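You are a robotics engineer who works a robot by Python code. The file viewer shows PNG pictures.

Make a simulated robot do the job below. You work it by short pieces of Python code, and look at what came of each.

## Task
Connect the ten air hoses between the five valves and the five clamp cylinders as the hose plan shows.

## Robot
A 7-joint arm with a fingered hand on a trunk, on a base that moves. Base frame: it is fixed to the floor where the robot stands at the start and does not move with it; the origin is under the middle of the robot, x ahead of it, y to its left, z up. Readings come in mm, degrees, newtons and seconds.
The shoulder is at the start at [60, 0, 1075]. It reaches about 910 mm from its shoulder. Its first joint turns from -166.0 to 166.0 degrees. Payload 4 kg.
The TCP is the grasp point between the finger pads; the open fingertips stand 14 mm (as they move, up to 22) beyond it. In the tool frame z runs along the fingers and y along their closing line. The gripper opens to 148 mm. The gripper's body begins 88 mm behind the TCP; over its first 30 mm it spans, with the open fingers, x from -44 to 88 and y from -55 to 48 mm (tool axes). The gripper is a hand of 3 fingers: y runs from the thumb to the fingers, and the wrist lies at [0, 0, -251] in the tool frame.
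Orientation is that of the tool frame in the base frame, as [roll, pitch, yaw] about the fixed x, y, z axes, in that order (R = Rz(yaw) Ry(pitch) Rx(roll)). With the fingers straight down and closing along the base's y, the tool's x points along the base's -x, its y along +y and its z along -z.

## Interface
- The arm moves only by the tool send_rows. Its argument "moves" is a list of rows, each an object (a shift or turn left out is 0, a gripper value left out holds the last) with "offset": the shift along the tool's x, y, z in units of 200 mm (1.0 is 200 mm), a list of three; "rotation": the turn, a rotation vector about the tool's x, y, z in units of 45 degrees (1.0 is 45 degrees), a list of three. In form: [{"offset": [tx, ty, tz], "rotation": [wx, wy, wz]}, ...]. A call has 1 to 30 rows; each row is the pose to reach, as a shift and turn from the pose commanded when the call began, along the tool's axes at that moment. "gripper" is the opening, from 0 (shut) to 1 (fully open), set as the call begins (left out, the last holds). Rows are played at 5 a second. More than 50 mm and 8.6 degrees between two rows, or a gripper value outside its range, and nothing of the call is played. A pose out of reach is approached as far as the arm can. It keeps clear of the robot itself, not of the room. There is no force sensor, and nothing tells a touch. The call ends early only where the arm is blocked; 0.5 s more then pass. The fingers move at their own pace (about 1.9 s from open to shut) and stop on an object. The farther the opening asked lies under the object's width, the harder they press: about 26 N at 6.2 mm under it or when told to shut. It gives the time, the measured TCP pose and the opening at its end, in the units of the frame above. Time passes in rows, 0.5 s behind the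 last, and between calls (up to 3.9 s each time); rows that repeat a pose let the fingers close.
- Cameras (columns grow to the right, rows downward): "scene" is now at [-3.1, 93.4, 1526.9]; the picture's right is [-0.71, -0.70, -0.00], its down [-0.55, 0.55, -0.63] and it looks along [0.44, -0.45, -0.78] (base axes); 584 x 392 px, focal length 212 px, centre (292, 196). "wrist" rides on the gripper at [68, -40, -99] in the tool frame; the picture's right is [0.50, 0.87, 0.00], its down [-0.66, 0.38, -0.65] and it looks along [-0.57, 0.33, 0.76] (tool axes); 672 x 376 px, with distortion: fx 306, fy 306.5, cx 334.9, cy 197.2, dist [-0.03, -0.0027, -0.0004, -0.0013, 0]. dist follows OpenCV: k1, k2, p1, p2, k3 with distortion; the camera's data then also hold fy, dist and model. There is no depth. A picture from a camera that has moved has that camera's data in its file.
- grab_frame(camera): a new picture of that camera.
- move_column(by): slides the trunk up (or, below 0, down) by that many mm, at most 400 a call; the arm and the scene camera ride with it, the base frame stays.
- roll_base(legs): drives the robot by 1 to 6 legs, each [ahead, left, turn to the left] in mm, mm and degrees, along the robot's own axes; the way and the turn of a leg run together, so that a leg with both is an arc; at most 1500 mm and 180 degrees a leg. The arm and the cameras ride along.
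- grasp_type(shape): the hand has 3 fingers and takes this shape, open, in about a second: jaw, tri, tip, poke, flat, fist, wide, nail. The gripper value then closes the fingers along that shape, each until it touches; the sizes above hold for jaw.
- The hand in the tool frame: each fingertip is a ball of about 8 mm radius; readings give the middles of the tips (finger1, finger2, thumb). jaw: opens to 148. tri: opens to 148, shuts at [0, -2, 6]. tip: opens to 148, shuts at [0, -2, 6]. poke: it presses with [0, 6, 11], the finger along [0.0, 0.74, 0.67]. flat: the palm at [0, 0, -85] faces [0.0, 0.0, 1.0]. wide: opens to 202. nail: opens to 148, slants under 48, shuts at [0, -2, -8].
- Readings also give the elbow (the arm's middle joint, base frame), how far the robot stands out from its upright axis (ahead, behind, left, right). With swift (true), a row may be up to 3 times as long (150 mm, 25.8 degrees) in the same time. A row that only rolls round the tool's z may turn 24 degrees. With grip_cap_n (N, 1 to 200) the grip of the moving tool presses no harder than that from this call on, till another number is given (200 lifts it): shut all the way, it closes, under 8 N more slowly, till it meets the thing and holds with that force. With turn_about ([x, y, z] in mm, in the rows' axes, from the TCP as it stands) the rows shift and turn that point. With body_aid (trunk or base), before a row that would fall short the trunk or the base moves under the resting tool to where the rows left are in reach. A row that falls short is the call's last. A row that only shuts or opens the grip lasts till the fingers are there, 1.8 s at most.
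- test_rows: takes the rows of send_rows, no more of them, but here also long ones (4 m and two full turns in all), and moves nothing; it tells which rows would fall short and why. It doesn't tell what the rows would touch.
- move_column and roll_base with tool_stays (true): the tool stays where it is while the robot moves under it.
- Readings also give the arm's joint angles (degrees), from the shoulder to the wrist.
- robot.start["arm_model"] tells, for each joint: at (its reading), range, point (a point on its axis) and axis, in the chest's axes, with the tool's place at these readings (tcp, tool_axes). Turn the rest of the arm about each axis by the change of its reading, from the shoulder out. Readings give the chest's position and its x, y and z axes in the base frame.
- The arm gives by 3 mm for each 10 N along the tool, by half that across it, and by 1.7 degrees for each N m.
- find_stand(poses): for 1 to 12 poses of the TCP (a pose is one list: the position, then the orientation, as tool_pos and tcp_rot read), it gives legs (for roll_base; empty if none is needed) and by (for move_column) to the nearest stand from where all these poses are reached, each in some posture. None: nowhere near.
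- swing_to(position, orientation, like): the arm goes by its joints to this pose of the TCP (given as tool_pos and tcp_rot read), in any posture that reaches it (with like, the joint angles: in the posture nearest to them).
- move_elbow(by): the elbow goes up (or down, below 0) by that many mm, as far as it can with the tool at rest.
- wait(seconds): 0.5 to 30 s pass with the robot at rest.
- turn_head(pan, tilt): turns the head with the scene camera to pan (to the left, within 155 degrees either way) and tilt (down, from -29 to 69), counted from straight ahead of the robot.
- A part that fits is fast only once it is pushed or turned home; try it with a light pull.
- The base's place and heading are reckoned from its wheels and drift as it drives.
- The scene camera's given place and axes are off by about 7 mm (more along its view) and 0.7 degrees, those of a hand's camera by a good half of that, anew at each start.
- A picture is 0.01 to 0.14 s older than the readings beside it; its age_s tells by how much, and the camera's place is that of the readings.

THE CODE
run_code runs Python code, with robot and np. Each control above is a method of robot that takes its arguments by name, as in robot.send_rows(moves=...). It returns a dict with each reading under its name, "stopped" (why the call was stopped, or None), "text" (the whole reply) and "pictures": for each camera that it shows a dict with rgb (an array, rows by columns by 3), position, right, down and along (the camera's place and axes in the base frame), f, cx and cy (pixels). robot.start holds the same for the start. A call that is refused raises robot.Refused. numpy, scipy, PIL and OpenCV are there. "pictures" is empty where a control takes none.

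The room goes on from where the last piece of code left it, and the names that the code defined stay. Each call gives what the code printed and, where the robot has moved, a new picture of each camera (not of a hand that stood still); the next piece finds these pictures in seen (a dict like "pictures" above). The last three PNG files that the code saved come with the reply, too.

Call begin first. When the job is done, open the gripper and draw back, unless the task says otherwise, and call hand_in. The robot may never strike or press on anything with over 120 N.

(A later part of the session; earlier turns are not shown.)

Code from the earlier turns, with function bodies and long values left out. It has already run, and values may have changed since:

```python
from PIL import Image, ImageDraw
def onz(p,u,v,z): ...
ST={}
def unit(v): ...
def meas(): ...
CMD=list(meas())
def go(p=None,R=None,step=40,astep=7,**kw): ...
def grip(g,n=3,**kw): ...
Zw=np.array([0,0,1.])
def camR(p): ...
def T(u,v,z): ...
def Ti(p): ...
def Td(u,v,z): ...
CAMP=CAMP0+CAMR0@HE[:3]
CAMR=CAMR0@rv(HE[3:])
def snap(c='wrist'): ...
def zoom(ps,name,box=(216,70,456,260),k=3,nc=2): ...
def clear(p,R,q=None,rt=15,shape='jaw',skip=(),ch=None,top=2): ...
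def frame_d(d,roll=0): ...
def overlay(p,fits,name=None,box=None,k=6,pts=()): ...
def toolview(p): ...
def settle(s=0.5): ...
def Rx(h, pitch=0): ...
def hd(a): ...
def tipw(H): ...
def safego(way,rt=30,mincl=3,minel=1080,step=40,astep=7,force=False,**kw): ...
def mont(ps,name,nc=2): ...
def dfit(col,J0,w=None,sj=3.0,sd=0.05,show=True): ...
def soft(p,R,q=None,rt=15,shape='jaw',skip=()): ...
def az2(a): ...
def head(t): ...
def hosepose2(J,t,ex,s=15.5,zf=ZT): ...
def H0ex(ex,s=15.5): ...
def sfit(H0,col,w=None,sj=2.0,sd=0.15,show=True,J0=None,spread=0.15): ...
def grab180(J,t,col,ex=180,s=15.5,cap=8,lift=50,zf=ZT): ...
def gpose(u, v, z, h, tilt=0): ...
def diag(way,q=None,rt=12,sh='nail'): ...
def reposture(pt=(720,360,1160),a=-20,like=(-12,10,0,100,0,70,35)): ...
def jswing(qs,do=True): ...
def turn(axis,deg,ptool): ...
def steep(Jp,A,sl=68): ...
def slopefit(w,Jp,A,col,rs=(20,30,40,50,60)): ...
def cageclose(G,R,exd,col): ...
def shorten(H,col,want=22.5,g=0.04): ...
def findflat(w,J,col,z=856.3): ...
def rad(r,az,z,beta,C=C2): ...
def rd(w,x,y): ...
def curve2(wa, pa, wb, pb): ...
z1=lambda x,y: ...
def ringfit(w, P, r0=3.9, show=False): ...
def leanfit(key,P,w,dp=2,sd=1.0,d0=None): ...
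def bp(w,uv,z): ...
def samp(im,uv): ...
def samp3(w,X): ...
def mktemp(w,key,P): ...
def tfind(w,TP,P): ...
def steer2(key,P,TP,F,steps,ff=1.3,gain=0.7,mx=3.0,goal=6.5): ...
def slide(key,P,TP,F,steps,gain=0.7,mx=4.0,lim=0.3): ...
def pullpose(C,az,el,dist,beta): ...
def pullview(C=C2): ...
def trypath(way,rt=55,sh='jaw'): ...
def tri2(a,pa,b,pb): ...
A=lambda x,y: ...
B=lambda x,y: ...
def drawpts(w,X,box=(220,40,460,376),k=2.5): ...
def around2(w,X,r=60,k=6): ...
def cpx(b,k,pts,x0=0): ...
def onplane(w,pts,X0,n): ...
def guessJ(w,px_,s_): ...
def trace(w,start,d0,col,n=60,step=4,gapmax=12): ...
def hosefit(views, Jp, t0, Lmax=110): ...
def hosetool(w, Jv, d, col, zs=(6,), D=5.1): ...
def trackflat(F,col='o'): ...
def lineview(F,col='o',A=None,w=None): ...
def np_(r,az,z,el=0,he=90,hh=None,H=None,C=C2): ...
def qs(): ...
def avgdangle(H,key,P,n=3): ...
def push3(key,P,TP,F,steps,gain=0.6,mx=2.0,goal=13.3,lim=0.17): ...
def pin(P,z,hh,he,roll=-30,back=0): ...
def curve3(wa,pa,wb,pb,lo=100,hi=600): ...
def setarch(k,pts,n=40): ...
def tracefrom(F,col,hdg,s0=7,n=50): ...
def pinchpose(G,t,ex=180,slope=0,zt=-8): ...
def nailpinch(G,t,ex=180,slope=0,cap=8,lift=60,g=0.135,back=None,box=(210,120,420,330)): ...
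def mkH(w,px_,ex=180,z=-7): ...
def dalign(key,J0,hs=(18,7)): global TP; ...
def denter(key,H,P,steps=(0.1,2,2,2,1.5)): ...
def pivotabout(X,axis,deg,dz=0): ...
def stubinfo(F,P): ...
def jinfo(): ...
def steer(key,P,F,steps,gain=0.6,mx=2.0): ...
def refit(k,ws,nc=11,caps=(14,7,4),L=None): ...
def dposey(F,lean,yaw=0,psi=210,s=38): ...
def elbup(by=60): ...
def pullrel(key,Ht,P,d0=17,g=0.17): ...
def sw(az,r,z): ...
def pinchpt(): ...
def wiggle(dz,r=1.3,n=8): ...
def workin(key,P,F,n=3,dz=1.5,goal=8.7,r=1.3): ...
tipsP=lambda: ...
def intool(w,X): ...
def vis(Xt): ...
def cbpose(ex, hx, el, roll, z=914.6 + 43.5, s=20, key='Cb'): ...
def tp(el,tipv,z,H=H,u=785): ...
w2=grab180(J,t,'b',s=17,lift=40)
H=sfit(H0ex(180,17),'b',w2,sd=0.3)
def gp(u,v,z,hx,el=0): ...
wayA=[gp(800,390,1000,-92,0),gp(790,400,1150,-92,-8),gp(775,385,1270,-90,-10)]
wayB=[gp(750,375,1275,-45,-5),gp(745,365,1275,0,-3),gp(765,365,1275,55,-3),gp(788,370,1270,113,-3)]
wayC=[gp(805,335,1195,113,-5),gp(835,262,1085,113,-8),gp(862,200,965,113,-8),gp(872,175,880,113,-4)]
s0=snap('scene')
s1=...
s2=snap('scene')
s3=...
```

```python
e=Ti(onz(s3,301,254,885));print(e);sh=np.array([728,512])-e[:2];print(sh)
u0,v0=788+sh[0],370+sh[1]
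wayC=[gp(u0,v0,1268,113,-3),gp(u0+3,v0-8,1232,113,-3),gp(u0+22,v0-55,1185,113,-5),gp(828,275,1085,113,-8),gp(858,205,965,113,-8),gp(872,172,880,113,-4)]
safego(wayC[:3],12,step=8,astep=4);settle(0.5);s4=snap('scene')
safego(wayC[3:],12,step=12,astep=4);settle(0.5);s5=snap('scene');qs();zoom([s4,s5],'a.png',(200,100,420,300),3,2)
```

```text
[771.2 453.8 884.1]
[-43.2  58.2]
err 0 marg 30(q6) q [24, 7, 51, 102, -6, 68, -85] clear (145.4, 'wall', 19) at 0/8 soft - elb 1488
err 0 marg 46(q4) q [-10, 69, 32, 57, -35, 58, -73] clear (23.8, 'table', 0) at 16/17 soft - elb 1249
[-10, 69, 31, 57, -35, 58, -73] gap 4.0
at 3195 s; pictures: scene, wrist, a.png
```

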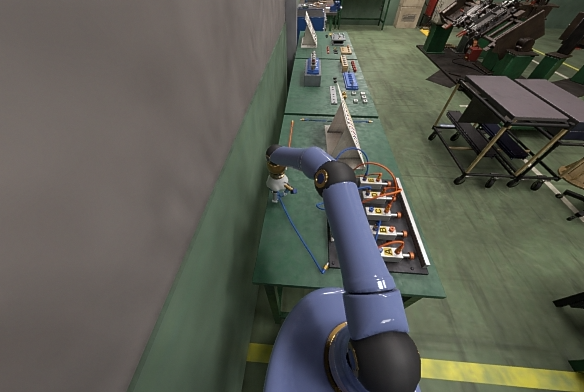

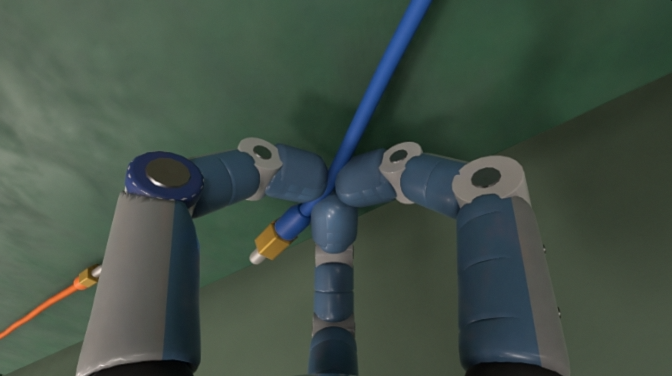

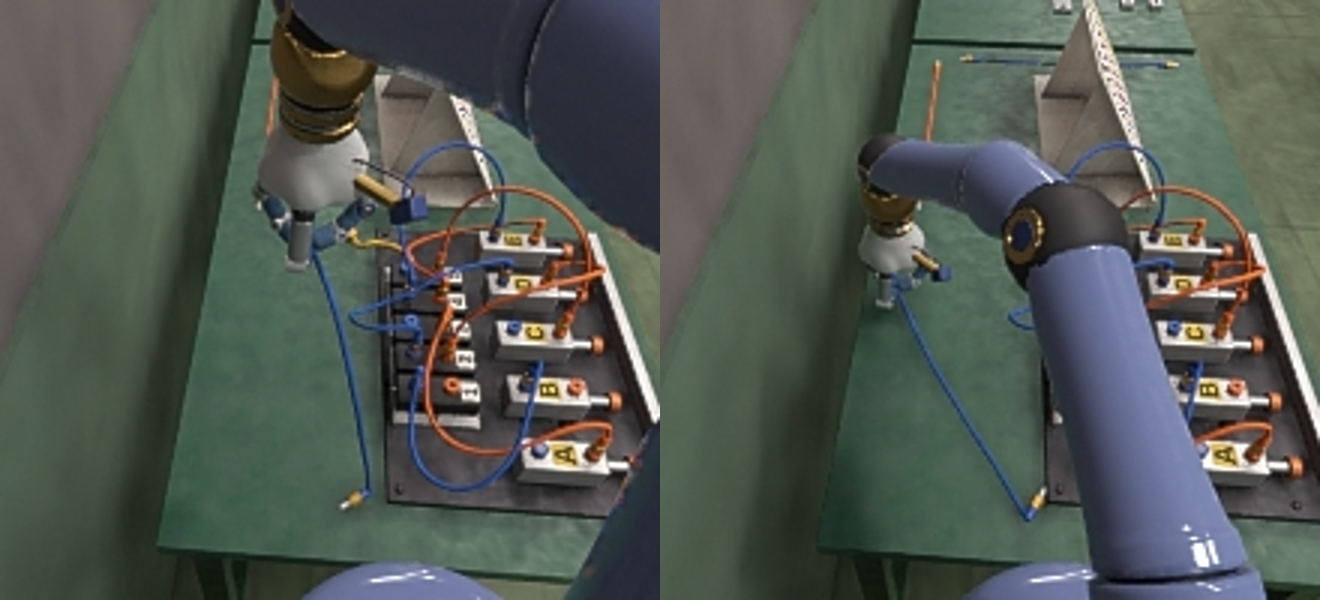

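```python
safego([gp(880,122,875,115,-12)],12,step=8,astep=3);s4=snap('scene');qs()
safego([gp(884,130,866,117,-6)],12,step=8,astep=3);w=snap();H=sfit(H,'b',w,sd=0.3);tw,dw=tipw(H);print(Ti(tw),Ti(tw-46*dw),clear(*meas(),None,12,'nail'))
dz=clear(*meas(),None,17,'nail')[0][0]-1.5;go(CMD[0]-[0,0,dz],step=4);grip(0.16,n=4);go(CMD[0]+[0,0,35]+Td(-3,8,0),step=8);w=snap()
safego([(T(800,330,980),Rx(hd(60),0))],22,step=30);s5=snap('scene');zoom([s4,s5],'a.png',(240,140,400,300),4,2);Image.fromarray(w['rgb']).save('b.png');qs()
```

```text
err 0 marg 45(q2) q [-11, 73, 32, 49, -36, 53, -77] clear (17.3, 'table', 0) at 2/3 soft - elb 1224
[-11, 73, 31, 49, -36, 53, -77] gap 4.0
err 0 marg 33(q4) q [-14, 79, 33, 35, -35, 65, -83] clear (9.4, 'table', 0) at 1/2 soft - elb 1188
hold tip [-62.1 -11.9  -4.5] J [-16.7  -4.4  -4.4] d [-98.6 -16.4  -0.1] world [ 29.8 -94.8  11.1] score 75.1 90 sd [0.5 0.1 0.4] gap 4.0
[903.5  73.9 872.8] [889.8 117.5 867.7] [(11.2, 'table', 0), (33.3, 'wall', 19)]
err 0 marg 43(q4) q [-4, 32, 25, 104, -18, 48, -22] clear (38.5, 'wall', 19) at 0/12 soft - elb 1247
[-3, 32, 27, 104, -19, 48, -21] gap 24.5
at 3204 s; pictures: scene, wrist, a.png, b.png
```

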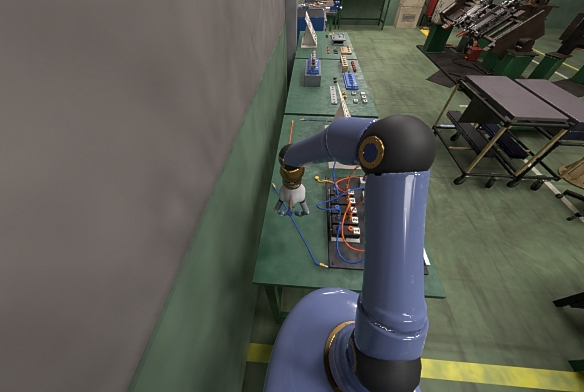

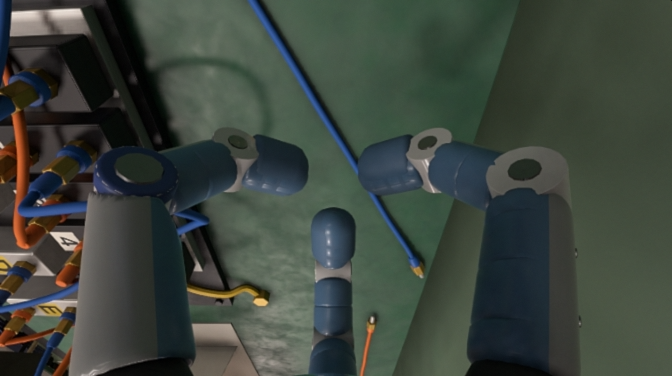

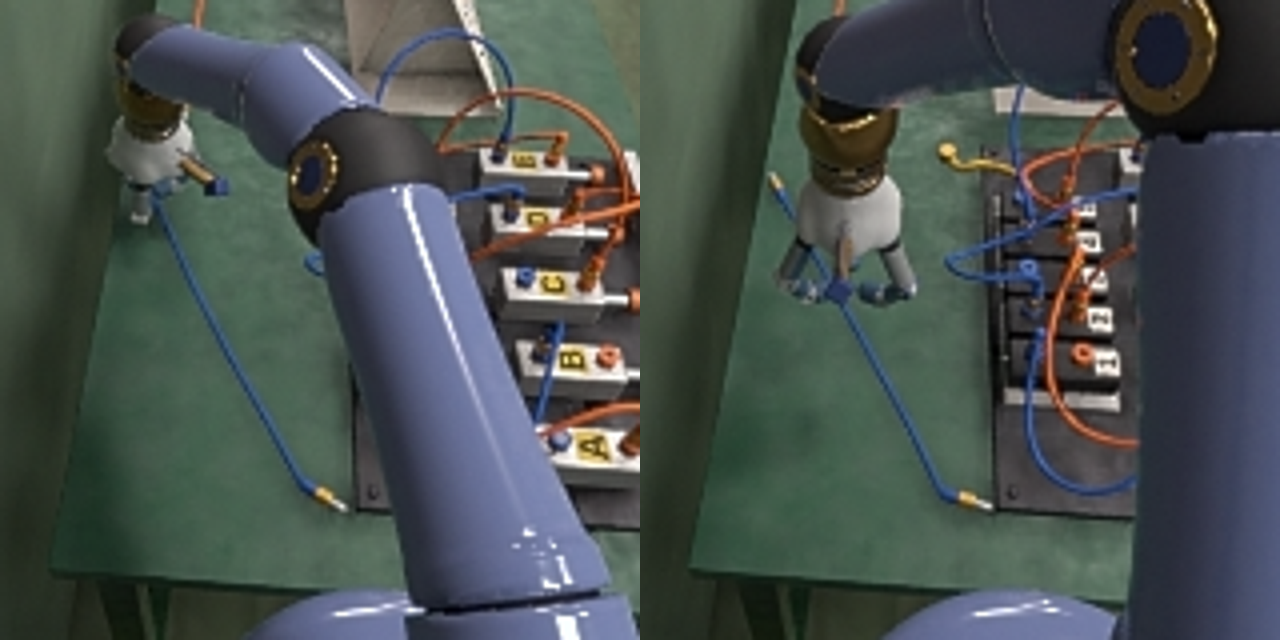

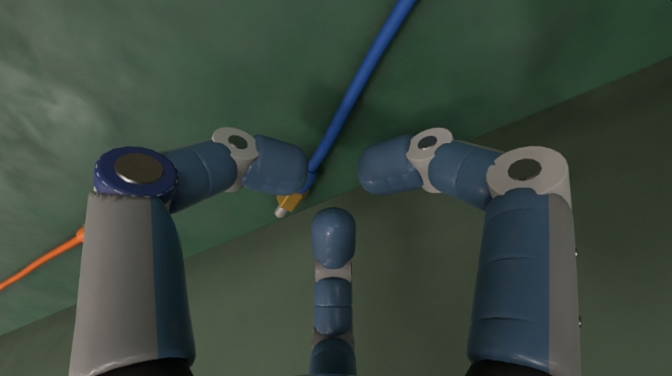

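```python
Jg=onz(s5,318,264,854);print(Ti(Jg));vw=[]
for pt,a in (((700,440,905),10),((698,435,885),-5)):
    safego([(T(*pt),Rx(hd(a),0))],22,step=25,astep=7);settle();vw.append(snap())
mont(vw,'a.png',2);qs()
Fs=[findflat(w_,Jg,'b') for w_ in vw]
```

```text
[706.4 472.9 853.1]
err 0 marg 12(q4) q [-5, 25, 11, 135, -13, 21, 17] clear (32.2, 'valves', 17) at 9/10 soft (31, 'Bb1b', 18) elb 1427
err 0 marg 12(q4) q [-9, 29, 6, 134, -9, 18, 27] clear (23.7, 'valves', 18) at 3/4 soft (16, 'Bb1b', 18) elb 1434
[-9, 29, 6, 134, -9, 18, 27] gap 24.5
pivot [704.1 468.1 855.4] d [-97.5  22.3  -1.4] score 61.4
pivot [702.9 468.  855.2] d [-97.5  22.3   0.8] score 36.6
at 3208 s; pictures: scene, wrist, a.png
```

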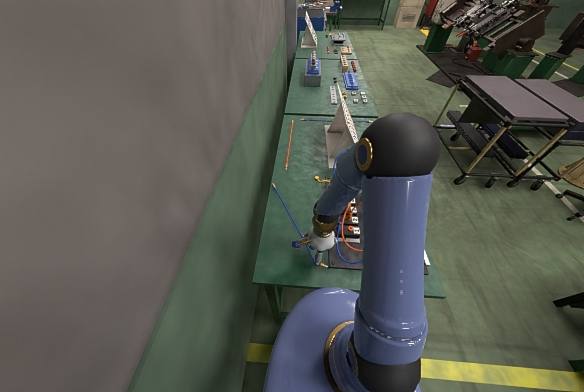

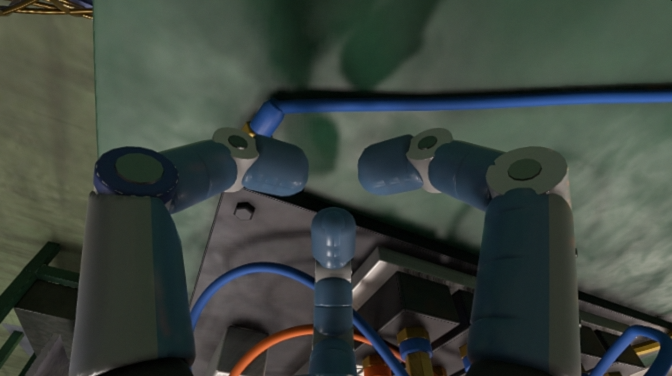

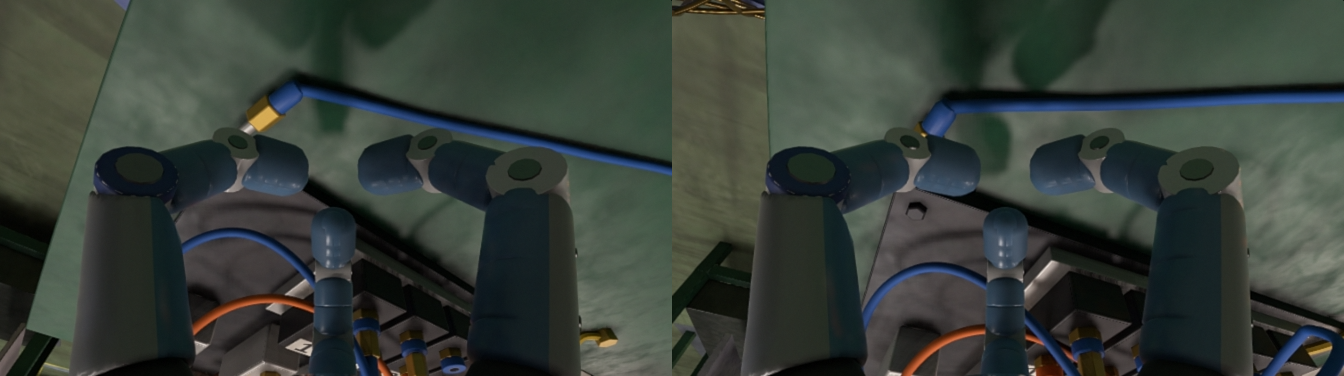

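```python
A_=[onz(vw[1],x,y,T(0,0,z)[2]) for x,y,z in ((290,106.5,854.6),(320,105.5,853.8),(360,104,853),(400,103,852.6))];print(Ti(np.array(A_)).round(1))
B_=[onz(vw[0],x,y,T(0,0,z)[2]) for x,y,z in ((312,95,854.6),(340,102,853.8),(380,113,853))];print(Ti(np.array(B_)).round(1))
t=unit((A_[0]-A_[2]+B_[0]-B_[2])*[1,1,0]);Jp=(Fs[0]['Jp']+Fs[1]['Jp'])/2;n_=np.cross(Zw,t);off=np.mean([(x-Jp)@n_ for x in A_[:3]+B_]);print(head(t),off)
c,R=hosepose2(Jp+n_*off,t,240,s=21);print(clear(c,R,None,19,'nail',top=3),soft(c,R,None,19,'nail'))
w2=grab180(Jp+n_*off,t,'b',ex=240,s=21,lift=65)
```

```text
[[706.3 461.9 854.6]
 [712.2 449.5 853.8]
 [720.5 432.9 853. ]
 [728.7 416.2 852.6]]
[[706.6 459.7 854.6]
 [712.8 446.  853.8]
 [721.9 425.  853. ]]
114.8332005174841 0.42045172738124964
[(-0.8, 'table', 0), (9.5, 'board', 17), (29.2, 'apron', 0)] [(23, 'Bb1b', 19), (59, 'Ao3o', 19), (105, 'Db2b', 36)]
err 0 marg 12(q4) q [-14, 31, 4, 135, -9, 14, 31] clear (19.2, 'table', 0) at 1/2 soft (21, 'Bb1b', 19) elb 1426
closed 4.2 [[8.3, 2.8, -9.0], [-9.2, 7.1, -7.8], [-0.1, -10.3, -8.1]]
gap 2.9 [[7.2, 0.8, -9.0], [-9.2, 7.1, -7.8], [0.1, -9.3, -7.8]]
at 3215 s; pictures: scene, wrist, a.png
```

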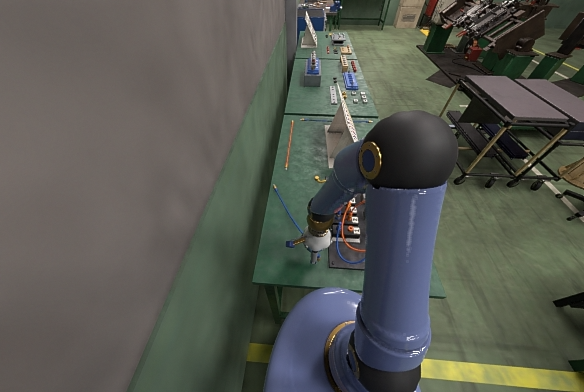

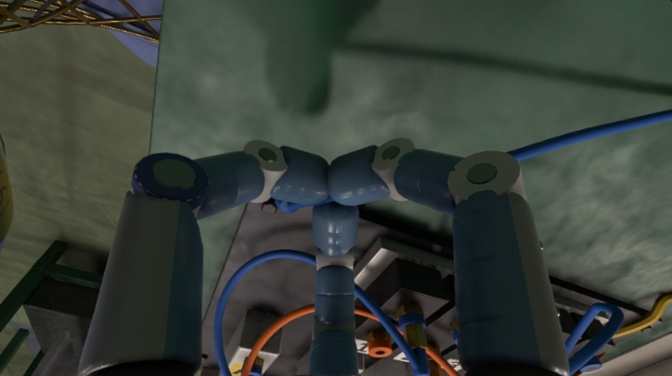

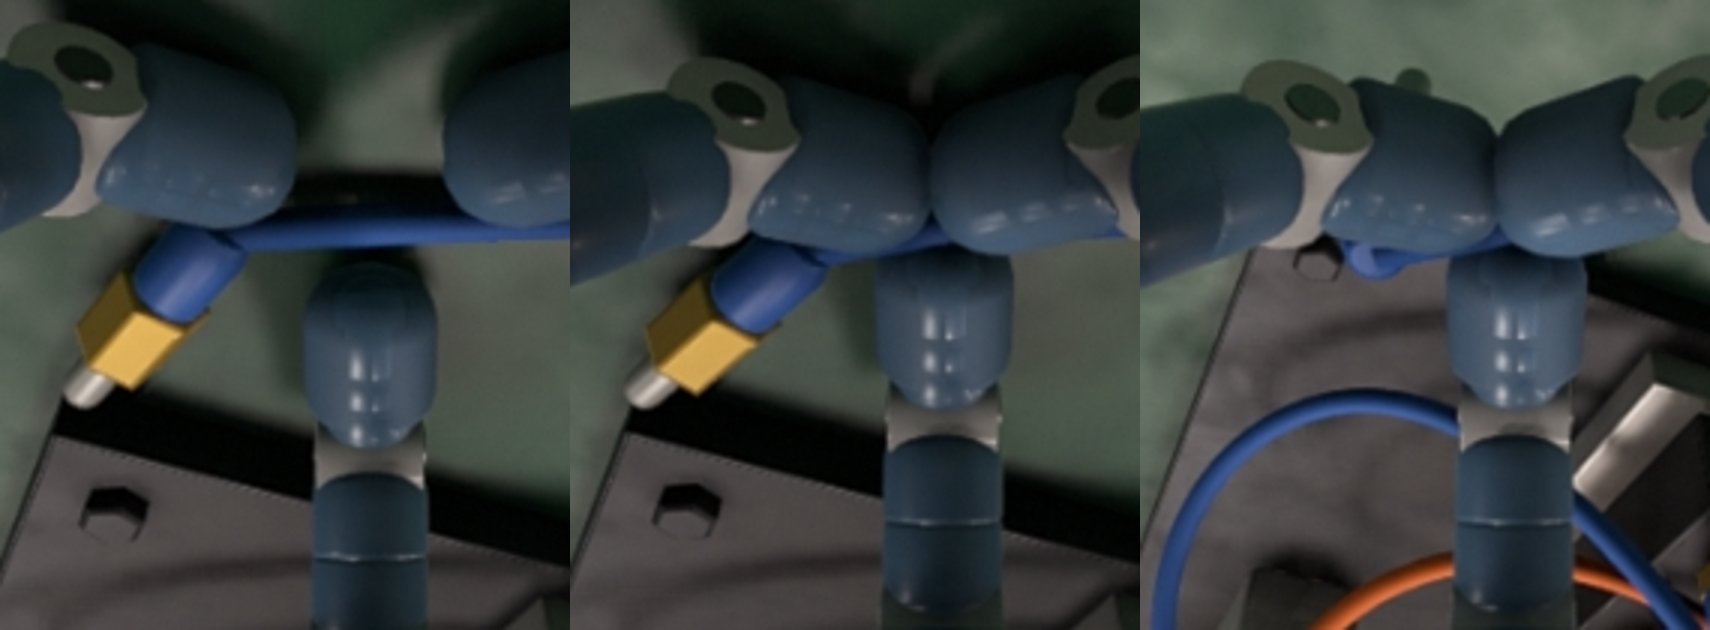

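```python
Hc=mkH(w2,(287,207),ex=240,z=-6);Jt=Hc['J']
def cp2(Jw,hx,el,roll,Jt=None):
    R=cbpose(240,hx,el,roll)[1];return (T(*Jw)-R@(Hc['J'] if Jt is None else Jt),R)
way=[cp2((715,450,960),-60,-14,14)];diag(way);safego(way,12,step=10,astep=3);settle(2);w=snap();qs()
H=dfit('b',Jt+[0,0,-2.5],w=w,sj=3,sd=0.03);mont([H['img'],np.array(Image.fromarray(w['rgb']).crop((240,100,360,220)).resize((600,600),Image.BICUBIC))],'a.png',2)
```

```text
Jt [-17.7 -12.3  -6. ]
[730. 439. 947.] wr [ 812.  418. 1184.] [-31, 27, -1, 122, -19, 47, 43] err 0 (91.1, 'valves', 15) [(93, 'Bb1b', 15), (105, 'Db2b', 19)]
err 0 marg 14(q4) q [-31, 27, 0, 122, -19, 47, 43] clear (66.9, 'valves', 17) at 0/5 soft - elb 1441
[-31, 27, 0, 122, -19, 47, 44] gap 3.1
dangle tip [ -4.2 -14.1  34.3] J [-18.7 -14.8  -9.3] off [-0.8  4. ] score 4.9 6 sd [1.4 0.6 2.6]
at 3220 s; pictures: scene, wrist, a.png
```

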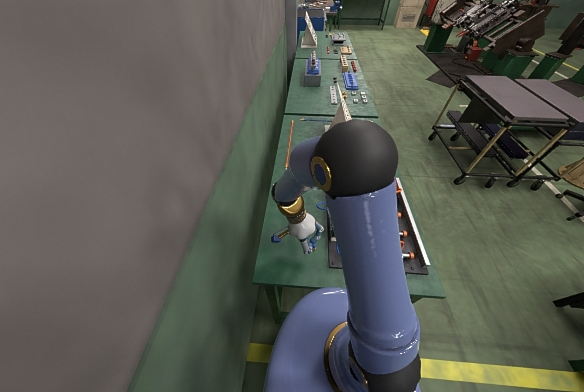

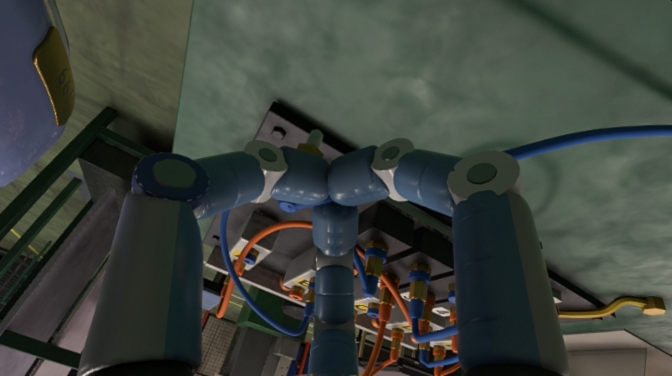

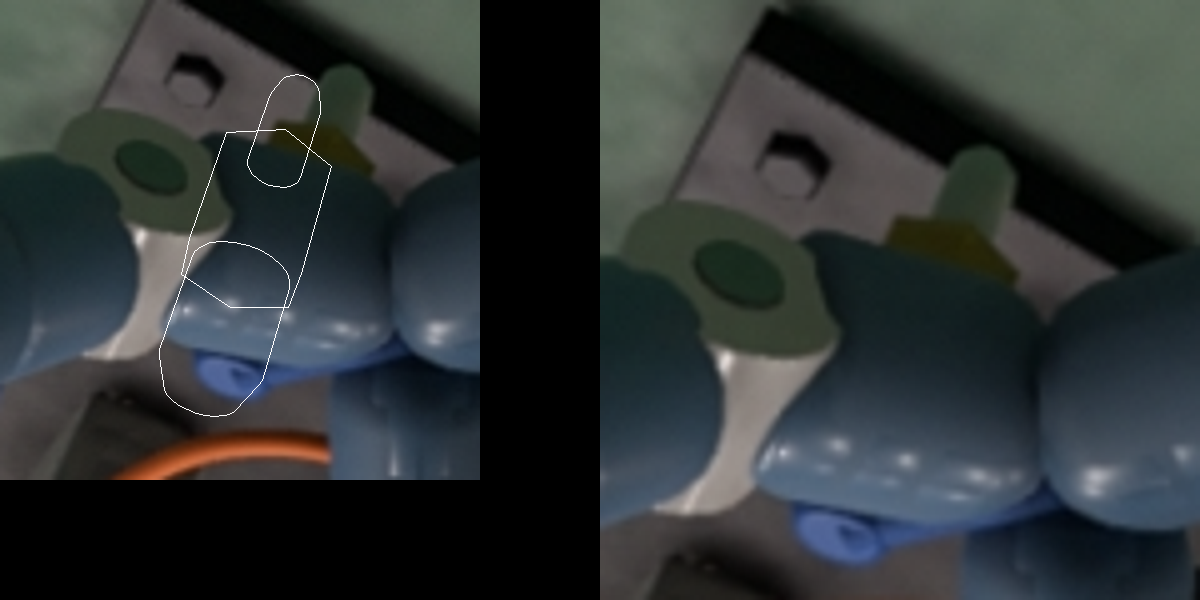

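```python
def plumb(w,pJ,pT):
    tv=toolview(w);g=unit(-(camR(w)@CAMR.T)[2]);rJ=rd(tv,*pJ);rT=rd(tv,*pT)
    A=np.stack([rT,-rJ],1);x,res,_,_=np.linalg.lstsq(A,46*g,rcond=None);J_=CAMP+rJ*x[1];T_=CAMP+rT*x[0];d=T_-J_
    print('J',J_.round(1),'tip',T_.round(1),'len %.1f'%np.linalg.norm(d),'off %.1f deg'%np.degrees(np.arccos(unit(d)@g)),'ranges',x.round(1));return dict(J=J_,tip=T_,d=unit(d),R=frame_d(unit(d),0),w=w)
Hc2=plumb(w,(287.5,207.3),(316,132));ims=[overlay(toolview(w),[Hc2],box=(250,110,350,225),k=6)]
safego([cp2((715,450,960),-60,-8,6)],12,step=10,astep=3);settle(2.5);wb=snap();ims.append(np.array(Image.fromarray(wb['rgb']).crop((250,110,350,225)).resize((600,690),Image.BICUBIC)));mont(ims,'a.png',2)
```

```text
J [-15.9 -12.6  -8.1] tip [-1.  -9.5 35.3] len 46.0 off 1.0 deg ranges [157.1 129.6]
err 0 marg 21(q4) q [-23, 22, 3, 126, -12, 40, 34] clear (88.4, '1b', 19) at 1/2 soft - elb 1448
at 3224 s; pictures: scene, wrist, a.png
```

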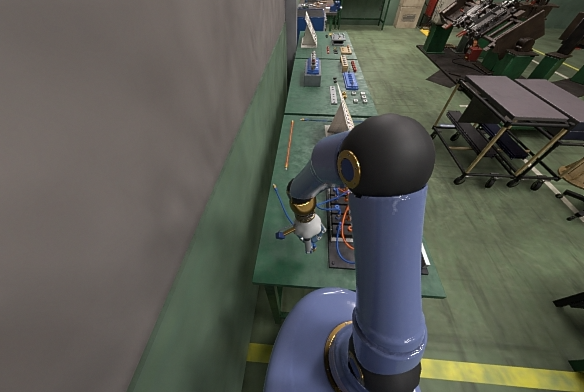

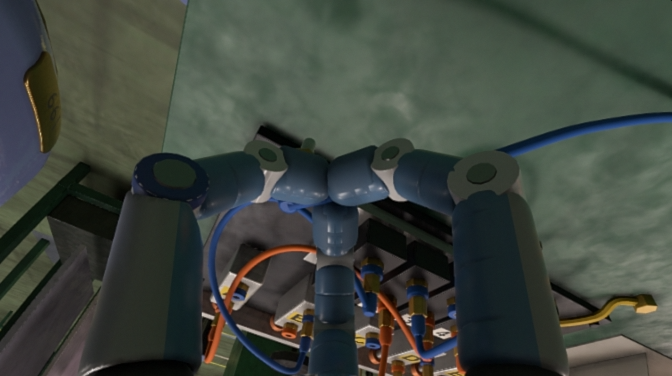

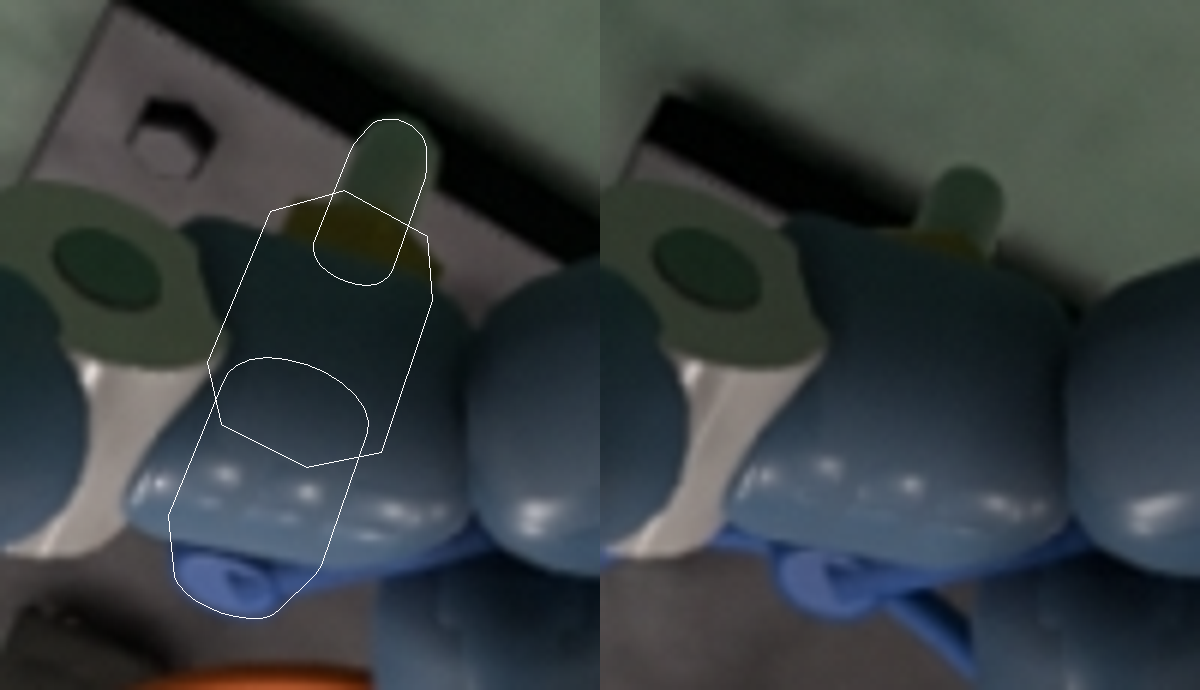

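```python
import inspect, types
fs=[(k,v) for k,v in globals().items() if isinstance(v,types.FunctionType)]
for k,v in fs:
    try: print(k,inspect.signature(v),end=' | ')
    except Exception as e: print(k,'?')
r=robot.wait(seconds=0.5)
print(r['text'])
```

```text
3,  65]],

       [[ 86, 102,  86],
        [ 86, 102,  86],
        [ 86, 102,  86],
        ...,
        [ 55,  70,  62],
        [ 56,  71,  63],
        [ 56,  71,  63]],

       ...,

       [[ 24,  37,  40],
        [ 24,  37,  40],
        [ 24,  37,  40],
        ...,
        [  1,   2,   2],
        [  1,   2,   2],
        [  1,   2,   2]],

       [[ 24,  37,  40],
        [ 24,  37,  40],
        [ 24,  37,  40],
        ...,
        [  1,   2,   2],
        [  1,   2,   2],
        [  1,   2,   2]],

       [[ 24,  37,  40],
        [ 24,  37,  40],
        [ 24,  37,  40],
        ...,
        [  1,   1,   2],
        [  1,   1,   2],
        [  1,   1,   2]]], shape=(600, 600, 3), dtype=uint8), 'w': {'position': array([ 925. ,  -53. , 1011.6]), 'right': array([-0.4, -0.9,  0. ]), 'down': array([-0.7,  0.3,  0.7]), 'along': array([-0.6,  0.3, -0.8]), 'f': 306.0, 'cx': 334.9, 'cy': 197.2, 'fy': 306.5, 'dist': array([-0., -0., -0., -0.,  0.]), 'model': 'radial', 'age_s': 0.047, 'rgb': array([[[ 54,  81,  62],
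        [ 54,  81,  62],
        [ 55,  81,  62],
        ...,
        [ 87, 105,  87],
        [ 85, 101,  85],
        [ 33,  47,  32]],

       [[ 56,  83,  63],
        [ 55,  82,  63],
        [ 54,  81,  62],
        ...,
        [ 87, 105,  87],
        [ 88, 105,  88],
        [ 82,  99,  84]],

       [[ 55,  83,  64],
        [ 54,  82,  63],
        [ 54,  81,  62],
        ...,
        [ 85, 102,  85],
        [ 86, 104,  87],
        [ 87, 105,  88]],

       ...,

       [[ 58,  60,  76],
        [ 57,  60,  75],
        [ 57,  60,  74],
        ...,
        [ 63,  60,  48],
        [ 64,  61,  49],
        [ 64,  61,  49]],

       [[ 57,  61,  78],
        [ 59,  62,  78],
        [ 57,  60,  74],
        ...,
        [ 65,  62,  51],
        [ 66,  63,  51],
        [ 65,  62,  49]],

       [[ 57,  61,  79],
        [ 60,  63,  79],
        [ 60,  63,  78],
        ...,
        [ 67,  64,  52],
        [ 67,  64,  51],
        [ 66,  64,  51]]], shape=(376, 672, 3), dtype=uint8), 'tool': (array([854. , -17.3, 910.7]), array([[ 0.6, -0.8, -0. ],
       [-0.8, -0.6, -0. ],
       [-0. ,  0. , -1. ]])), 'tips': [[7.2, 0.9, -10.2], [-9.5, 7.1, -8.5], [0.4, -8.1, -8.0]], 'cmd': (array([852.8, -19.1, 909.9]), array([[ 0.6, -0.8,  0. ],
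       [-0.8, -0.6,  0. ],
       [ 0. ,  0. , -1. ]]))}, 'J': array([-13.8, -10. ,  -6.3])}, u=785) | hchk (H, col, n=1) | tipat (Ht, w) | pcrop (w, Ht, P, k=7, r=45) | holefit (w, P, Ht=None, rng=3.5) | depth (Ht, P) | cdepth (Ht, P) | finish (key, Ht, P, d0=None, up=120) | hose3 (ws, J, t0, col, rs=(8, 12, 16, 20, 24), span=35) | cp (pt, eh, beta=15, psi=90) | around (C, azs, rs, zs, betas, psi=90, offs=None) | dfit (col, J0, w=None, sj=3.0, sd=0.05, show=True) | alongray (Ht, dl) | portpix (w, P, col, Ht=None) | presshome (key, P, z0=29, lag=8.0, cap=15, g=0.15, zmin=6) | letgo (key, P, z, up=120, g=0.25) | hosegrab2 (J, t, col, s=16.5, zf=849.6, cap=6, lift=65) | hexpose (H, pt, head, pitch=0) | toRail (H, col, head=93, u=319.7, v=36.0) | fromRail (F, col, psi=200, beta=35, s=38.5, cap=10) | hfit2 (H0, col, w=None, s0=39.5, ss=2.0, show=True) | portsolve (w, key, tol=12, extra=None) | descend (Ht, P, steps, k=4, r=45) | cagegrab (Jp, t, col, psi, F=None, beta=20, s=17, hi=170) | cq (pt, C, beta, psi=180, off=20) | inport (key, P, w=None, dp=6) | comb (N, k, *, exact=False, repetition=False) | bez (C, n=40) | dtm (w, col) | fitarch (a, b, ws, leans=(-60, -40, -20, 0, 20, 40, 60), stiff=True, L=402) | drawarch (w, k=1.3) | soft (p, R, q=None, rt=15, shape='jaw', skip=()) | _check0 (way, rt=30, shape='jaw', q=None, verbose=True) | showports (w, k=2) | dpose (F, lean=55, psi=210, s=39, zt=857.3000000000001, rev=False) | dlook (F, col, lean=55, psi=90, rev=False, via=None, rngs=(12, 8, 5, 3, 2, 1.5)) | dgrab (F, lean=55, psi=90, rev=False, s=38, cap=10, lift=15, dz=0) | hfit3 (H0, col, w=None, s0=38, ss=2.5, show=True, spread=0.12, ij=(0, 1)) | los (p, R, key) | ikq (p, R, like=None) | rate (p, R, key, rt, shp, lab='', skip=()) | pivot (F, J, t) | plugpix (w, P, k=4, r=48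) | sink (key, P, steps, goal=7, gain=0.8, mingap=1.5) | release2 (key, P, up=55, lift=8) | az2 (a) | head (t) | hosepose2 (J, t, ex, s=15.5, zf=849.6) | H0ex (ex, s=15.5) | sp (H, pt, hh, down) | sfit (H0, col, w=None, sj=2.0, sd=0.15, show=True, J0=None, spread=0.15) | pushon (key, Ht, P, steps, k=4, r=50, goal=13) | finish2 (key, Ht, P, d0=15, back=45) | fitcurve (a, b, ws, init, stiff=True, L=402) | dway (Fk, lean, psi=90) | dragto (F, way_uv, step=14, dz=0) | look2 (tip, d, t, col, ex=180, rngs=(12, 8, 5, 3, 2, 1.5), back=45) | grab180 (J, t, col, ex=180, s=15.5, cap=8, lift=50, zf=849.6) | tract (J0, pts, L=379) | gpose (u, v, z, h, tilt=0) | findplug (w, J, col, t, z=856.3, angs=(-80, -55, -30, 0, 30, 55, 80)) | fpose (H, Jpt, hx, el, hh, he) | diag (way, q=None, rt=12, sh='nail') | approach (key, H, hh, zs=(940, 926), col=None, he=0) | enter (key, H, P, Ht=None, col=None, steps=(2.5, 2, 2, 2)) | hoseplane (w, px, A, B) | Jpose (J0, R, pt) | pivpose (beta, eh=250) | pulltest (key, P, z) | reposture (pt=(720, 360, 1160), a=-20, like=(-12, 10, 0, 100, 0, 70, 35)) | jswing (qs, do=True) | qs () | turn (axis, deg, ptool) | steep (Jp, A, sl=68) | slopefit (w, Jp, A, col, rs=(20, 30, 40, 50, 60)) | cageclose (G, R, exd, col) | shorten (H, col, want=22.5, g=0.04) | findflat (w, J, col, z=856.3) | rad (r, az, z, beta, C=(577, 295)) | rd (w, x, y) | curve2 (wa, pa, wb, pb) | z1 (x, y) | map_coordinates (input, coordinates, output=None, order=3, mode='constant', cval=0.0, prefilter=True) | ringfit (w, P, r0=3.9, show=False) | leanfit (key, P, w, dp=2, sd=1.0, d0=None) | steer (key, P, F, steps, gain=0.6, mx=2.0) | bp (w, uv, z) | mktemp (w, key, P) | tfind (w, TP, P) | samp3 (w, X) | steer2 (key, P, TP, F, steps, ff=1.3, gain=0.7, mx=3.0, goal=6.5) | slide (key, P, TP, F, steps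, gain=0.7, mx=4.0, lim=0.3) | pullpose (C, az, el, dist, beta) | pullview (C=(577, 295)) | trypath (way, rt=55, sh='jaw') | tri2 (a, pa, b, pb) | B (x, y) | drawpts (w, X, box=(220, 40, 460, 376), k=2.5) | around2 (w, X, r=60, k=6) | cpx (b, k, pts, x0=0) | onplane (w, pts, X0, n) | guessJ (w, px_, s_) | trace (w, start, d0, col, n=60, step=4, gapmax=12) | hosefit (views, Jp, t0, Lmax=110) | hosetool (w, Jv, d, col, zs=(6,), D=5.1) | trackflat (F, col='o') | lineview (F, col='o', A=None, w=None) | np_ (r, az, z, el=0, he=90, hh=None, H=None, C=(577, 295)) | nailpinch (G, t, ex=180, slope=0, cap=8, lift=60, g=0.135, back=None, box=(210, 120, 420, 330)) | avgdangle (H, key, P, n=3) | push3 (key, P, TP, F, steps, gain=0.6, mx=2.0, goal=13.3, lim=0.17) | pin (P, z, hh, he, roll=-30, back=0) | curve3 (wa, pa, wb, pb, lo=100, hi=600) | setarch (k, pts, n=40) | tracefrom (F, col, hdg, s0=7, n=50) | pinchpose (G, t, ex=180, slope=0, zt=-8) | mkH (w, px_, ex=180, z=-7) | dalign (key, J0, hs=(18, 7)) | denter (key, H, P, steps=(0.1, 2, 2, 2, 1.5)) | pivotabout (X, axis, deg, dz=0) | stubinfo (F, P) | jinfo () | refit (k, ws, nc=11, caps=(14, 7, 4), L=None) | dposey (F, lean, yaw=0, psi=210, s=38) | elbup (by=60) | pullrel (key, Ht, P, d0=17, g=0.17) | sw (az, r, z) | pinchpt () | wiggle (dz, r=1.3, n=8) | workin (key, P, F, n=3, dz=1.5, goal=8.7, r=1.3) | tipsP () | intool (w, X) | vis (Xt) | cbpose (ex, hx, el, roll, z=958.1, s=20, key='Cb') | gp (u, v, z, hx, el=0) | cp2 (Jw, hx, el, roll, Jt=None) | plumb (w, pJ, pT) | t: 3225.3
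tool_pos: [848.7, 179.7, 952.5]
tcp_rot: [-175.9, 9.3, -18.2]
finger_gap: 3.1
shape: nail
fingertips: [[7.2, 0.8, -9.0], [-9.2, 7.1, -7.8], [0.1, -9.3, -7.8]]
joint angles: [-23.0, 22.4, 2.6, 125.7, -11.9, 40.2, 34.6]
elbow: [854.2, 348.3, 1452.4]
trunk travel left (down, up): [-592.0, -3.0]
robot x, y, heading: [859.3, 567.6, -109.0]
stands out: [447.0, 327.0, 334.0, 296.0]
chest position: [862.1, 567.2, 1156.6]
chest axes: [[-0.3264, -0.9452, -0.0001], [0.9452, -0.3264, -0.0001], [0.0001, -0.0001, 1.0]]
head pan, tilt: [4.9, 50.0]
at 3225 s; pictures: scene, wrist
```

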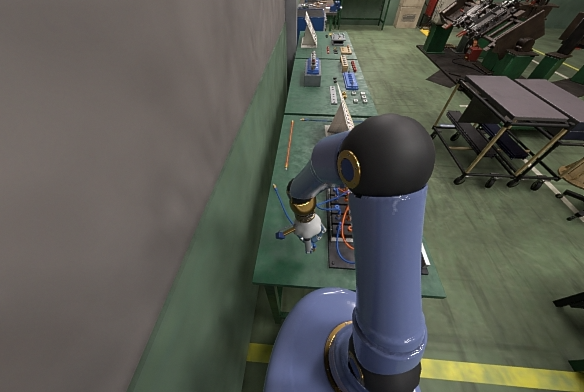

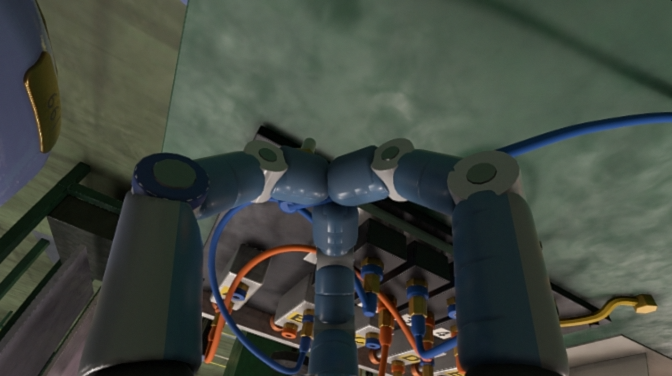

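```python
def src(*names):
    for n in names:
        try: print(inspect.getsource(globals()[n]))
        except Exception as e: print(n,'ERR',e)
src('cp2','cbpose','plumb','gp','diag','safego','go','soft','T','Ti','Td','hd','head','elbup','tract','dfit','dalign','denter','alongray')
```

```text
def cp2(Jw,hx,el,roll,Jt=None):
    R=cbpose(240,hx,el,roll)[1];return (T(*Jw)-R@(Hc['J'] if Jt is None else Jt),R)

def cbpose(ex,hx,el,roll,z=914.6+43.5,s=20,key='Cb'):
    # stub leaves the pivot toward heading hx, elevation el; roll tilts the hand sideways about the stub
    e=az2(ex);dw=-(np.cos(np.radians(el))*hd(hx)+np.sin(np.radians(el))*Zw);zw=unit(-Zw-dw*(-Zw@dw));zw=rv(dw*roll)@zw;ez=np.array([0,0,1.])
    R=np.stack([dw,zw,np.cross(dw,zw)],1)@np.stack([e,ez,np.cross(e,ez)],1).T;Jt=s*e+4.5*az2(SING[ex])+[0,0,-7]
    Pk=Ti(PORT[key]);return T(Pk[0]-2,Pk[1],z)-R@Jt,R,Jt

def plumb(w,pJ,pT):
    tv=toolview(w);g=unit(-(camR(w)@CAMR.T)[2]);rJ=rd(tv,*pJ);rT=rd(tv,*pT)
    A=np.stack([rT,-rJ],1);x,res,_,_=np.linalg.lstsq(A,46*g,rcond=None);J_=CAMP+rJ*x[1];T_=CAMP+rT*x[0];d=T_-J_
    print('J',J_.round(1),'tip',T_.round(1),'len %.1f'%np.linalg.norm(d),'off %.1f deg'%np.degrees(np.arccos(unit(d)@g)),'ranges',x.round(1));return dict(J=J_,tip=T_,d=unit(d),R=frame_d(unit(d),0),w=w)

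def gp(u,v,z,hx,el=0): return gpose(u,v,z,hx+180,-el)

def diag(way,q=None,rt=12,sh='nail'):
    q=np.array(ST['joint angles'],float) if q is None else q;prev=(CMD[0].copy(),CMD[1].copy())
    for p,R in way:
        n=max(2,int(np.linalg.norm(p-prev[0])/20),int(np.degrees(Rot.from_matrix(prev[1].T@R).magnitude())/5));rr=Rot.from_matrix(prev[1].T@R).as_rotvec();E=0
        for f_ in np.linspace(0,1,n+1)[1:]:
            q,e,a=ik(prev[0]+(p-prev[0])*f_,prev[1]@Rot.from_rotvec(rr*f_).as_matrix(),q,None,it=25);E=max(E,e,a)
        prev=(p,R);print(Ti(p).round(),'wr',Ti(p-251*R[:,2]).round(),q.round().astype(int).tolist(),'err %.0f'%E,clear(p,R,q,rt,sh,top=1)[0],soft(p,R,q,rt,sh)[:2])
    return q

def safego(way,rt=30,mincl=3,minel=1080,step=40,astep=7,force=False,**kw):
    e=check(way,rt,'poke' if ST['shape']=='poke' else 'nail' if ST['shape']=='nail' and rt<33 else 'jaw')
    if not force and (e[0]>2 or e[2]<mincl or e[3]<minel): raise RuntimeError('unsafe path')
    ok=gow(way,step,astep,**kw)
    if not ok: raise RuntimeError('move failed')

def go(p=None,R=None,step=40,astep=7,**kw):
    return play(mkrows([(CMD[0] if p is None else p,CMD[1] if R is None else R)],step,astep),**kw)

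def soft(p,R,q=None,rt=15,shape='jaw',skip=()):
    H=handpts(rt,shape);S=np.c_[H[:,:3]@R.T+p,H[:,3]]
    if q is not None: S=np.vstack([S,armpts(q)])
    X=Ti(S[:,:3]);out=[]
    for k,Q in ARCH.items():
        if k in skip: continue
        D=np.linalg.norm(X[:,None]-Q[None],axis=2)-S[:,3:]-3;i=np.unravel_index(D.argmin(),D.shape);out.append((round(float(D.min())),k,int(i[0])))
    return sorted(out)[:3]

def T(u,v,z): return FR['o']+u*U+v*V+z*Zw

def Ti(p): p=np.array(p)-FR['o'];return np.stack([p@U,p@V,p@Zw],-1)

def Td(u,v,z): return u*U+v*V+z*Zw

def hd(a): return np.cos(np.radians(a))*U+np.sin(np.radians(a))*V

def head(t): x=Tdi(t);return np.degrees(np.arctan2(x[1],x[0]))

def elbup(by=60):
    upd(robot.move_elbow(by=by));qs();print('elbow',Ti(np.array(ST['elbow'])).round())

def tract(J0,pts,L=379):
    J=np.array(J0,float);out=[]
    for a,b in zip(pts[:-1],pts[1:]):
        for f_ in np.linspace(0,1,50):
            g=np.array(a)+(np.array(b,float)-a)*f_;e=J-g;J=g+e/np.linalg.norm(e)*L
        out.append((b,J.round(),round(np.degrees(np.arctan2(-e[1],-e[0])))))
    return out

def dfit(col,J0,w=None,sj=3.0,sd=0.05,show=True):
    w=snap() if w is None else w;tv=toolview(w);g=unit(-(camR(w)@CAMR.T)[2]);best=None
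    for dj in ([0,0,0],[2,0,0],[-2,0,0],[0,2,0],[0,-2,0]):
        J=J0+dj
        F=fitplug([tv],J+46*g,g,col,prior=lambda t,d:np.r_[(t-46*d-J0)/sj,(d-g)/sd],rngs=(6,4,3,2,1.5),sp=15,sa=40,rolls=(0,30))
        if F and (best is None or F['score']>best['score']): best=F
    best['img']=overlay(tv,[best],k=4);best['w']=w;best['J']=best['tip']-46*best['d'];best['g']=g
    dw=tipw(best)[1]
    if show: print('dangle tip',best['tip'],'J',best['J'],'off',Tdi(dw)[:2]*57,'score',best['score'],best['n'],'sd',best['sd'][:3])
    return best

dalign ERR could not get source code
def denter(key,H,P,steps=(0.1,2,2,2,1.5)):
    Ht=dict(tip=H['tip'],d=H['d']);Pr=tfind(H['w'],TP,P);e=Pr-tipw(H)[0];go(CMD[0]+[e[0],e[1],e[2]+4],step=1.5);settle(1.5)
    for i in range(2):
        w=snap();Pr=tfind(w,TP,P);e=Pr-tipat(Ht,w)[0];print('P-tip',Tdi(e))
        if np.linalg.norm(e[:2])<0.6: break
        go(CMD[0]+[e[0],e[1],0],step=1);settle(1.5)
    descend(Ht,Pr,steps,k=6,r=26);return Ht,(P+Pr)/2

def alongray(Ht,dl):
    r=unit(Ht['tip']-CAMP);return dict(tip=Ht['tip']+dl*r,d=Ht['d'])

at 3225 s; pictures: none, as the robot has not moved
```

```python
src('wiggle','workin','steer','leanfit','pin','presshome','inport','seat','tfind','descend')
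import linecache
def grep(s,n=3,ctx=8):
    ks=[k for k in linecache.cache if k.startswith('code') or 'code' in k]
    out=[]
    for k in ks:
        L=linecache.cache[k][2] if len(linecache.cache[k])>2 else []
        for i,l in enumerate(L):
            if s in l: out.append((k,''.join(L[i:i+ctx])))
    for k,t in out[-n:]: print('---',k);print(t)
grep('def dalign',1,10)
```

```text
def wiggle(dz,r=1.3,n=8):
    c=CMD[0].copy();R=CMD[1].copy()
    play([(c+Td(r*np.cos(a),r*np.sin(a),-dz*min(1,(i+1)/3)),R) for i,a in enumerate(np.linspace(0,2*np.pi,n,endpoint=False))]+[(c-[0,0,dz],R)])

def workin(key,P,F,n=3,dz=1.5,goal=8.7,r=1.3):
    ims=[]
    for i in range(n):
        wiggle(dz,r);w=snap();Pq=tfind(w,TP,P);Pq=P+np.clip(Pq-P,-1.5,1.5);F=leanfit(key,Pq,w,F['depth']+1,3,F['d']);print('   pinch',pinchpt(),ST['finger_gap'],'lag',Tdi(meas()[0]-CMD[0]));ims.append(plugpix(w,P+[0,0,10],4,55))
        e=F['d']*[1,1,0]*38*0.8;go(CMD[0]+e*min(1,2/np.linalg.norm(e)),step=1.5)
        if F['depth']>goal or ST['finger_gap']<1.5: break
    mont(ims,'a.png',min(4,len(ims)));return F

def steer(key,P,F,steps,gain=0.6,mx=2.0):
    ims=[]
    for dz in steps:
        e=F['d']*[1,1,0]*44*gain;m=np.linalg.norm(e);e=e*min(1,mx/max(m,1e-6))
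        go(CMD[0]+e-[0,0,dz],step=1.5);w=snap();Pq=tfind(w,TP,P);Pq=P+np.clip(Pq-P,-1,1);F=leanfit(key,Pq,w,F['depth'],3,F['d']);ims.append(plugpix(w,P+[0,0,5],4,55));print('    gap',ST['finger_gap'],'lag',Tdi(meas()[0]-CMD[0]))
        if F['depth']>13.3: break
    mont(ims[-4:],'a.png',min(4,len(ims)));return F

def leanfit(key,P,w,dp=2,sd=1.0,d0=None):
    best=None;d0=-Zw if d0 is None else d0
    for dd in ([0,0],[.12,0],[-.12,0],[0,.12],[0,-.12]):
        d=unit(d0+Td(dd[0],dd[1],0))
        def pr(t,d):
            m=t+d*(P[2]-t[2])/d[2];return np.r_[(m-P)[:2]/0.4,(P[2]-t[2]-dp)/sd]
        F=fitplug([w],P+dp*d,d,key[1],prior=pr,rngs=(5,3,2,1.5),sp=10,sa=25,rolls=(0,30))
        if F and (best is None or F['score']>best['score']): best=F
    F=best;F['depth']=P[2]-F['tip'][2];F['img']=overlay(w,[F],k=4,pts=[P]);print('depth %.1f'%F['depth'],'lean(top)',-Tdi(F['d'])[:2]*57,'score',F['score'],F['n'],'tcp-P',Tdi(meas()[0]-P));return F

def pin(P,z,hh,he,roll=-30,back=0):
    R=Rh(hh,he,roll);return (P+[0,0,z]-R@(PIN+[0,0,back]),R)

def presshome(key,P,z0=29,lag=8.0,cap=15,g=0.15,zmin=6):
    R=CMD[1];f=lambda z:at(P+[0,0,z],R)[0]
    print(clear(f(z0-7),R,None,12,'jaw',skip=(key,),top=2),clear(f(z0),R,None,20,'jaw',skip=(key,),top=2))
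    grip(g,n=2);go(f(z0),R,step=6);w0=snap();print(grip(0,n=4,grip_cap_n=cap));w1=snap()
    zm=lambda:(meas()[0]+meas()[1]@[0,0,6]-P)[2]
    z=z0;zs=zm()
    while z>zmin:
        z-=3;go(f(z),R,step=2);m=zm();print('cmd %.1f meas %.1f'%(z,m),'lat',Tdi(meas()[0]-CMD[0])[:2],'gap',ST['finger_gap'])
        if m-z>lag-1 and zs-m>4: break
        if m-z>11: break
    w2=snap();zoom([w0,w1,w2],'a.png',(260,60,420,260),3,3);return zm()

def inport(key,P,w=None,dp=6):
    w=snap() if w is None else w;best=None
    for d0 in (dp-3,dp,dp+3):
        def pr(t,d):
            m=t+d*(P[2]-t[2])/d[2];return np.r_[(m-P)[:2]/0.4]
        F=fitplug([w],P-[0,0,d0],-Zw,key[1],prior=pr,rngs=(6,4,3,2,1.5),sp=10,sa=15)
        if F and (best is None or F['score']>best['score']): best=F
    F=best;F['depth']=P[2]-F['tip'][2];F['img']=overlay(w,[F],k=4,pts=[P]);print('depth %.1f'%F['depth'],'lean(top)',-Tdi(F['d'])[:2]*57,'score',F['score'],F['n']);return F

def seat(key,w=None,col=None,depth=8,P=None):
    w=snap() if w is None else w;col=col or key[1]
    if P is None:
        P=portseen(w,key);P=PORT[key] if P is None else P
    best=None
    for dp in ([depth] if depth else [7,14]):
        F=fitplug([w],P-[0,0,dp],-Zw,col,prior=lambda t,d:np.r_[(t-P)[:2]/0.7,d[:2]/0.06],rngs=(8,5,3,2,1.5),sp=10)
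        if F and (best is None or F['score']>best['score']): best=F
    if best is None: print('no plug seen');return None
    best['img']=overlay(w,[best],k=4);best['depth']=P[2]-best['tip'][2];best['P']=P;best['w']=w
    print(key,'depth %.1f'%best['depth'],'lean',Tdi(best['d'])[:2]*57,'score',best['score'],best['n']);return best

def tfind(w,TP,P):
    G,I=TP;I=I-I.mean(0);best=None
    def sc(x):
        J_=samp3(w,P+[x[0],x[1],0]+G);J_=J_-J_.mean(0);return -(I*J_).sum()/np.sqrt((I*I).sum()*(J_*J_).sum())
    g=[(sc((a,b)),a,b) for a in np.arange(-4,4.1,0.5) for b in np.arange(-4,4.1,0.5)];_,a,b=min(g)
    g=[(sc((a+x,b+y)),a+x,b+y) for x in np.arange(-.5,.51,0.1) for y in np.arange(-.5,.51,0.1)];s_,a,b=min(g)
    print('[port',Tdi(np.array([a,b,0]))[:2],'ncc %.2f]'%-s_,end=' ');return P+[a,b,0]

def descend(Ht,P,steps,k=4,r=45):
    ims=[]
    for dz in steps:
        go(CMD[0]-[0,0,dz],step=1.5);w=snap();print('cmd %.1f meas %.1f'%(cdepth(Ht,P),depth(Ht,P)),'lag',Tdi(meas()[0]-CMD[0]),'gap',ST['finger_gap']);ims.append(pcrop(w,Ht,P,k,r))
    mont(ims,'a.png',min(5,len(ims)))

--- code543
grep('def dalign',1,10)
at 3225 s; pictures: none, as the robot has not moved
```

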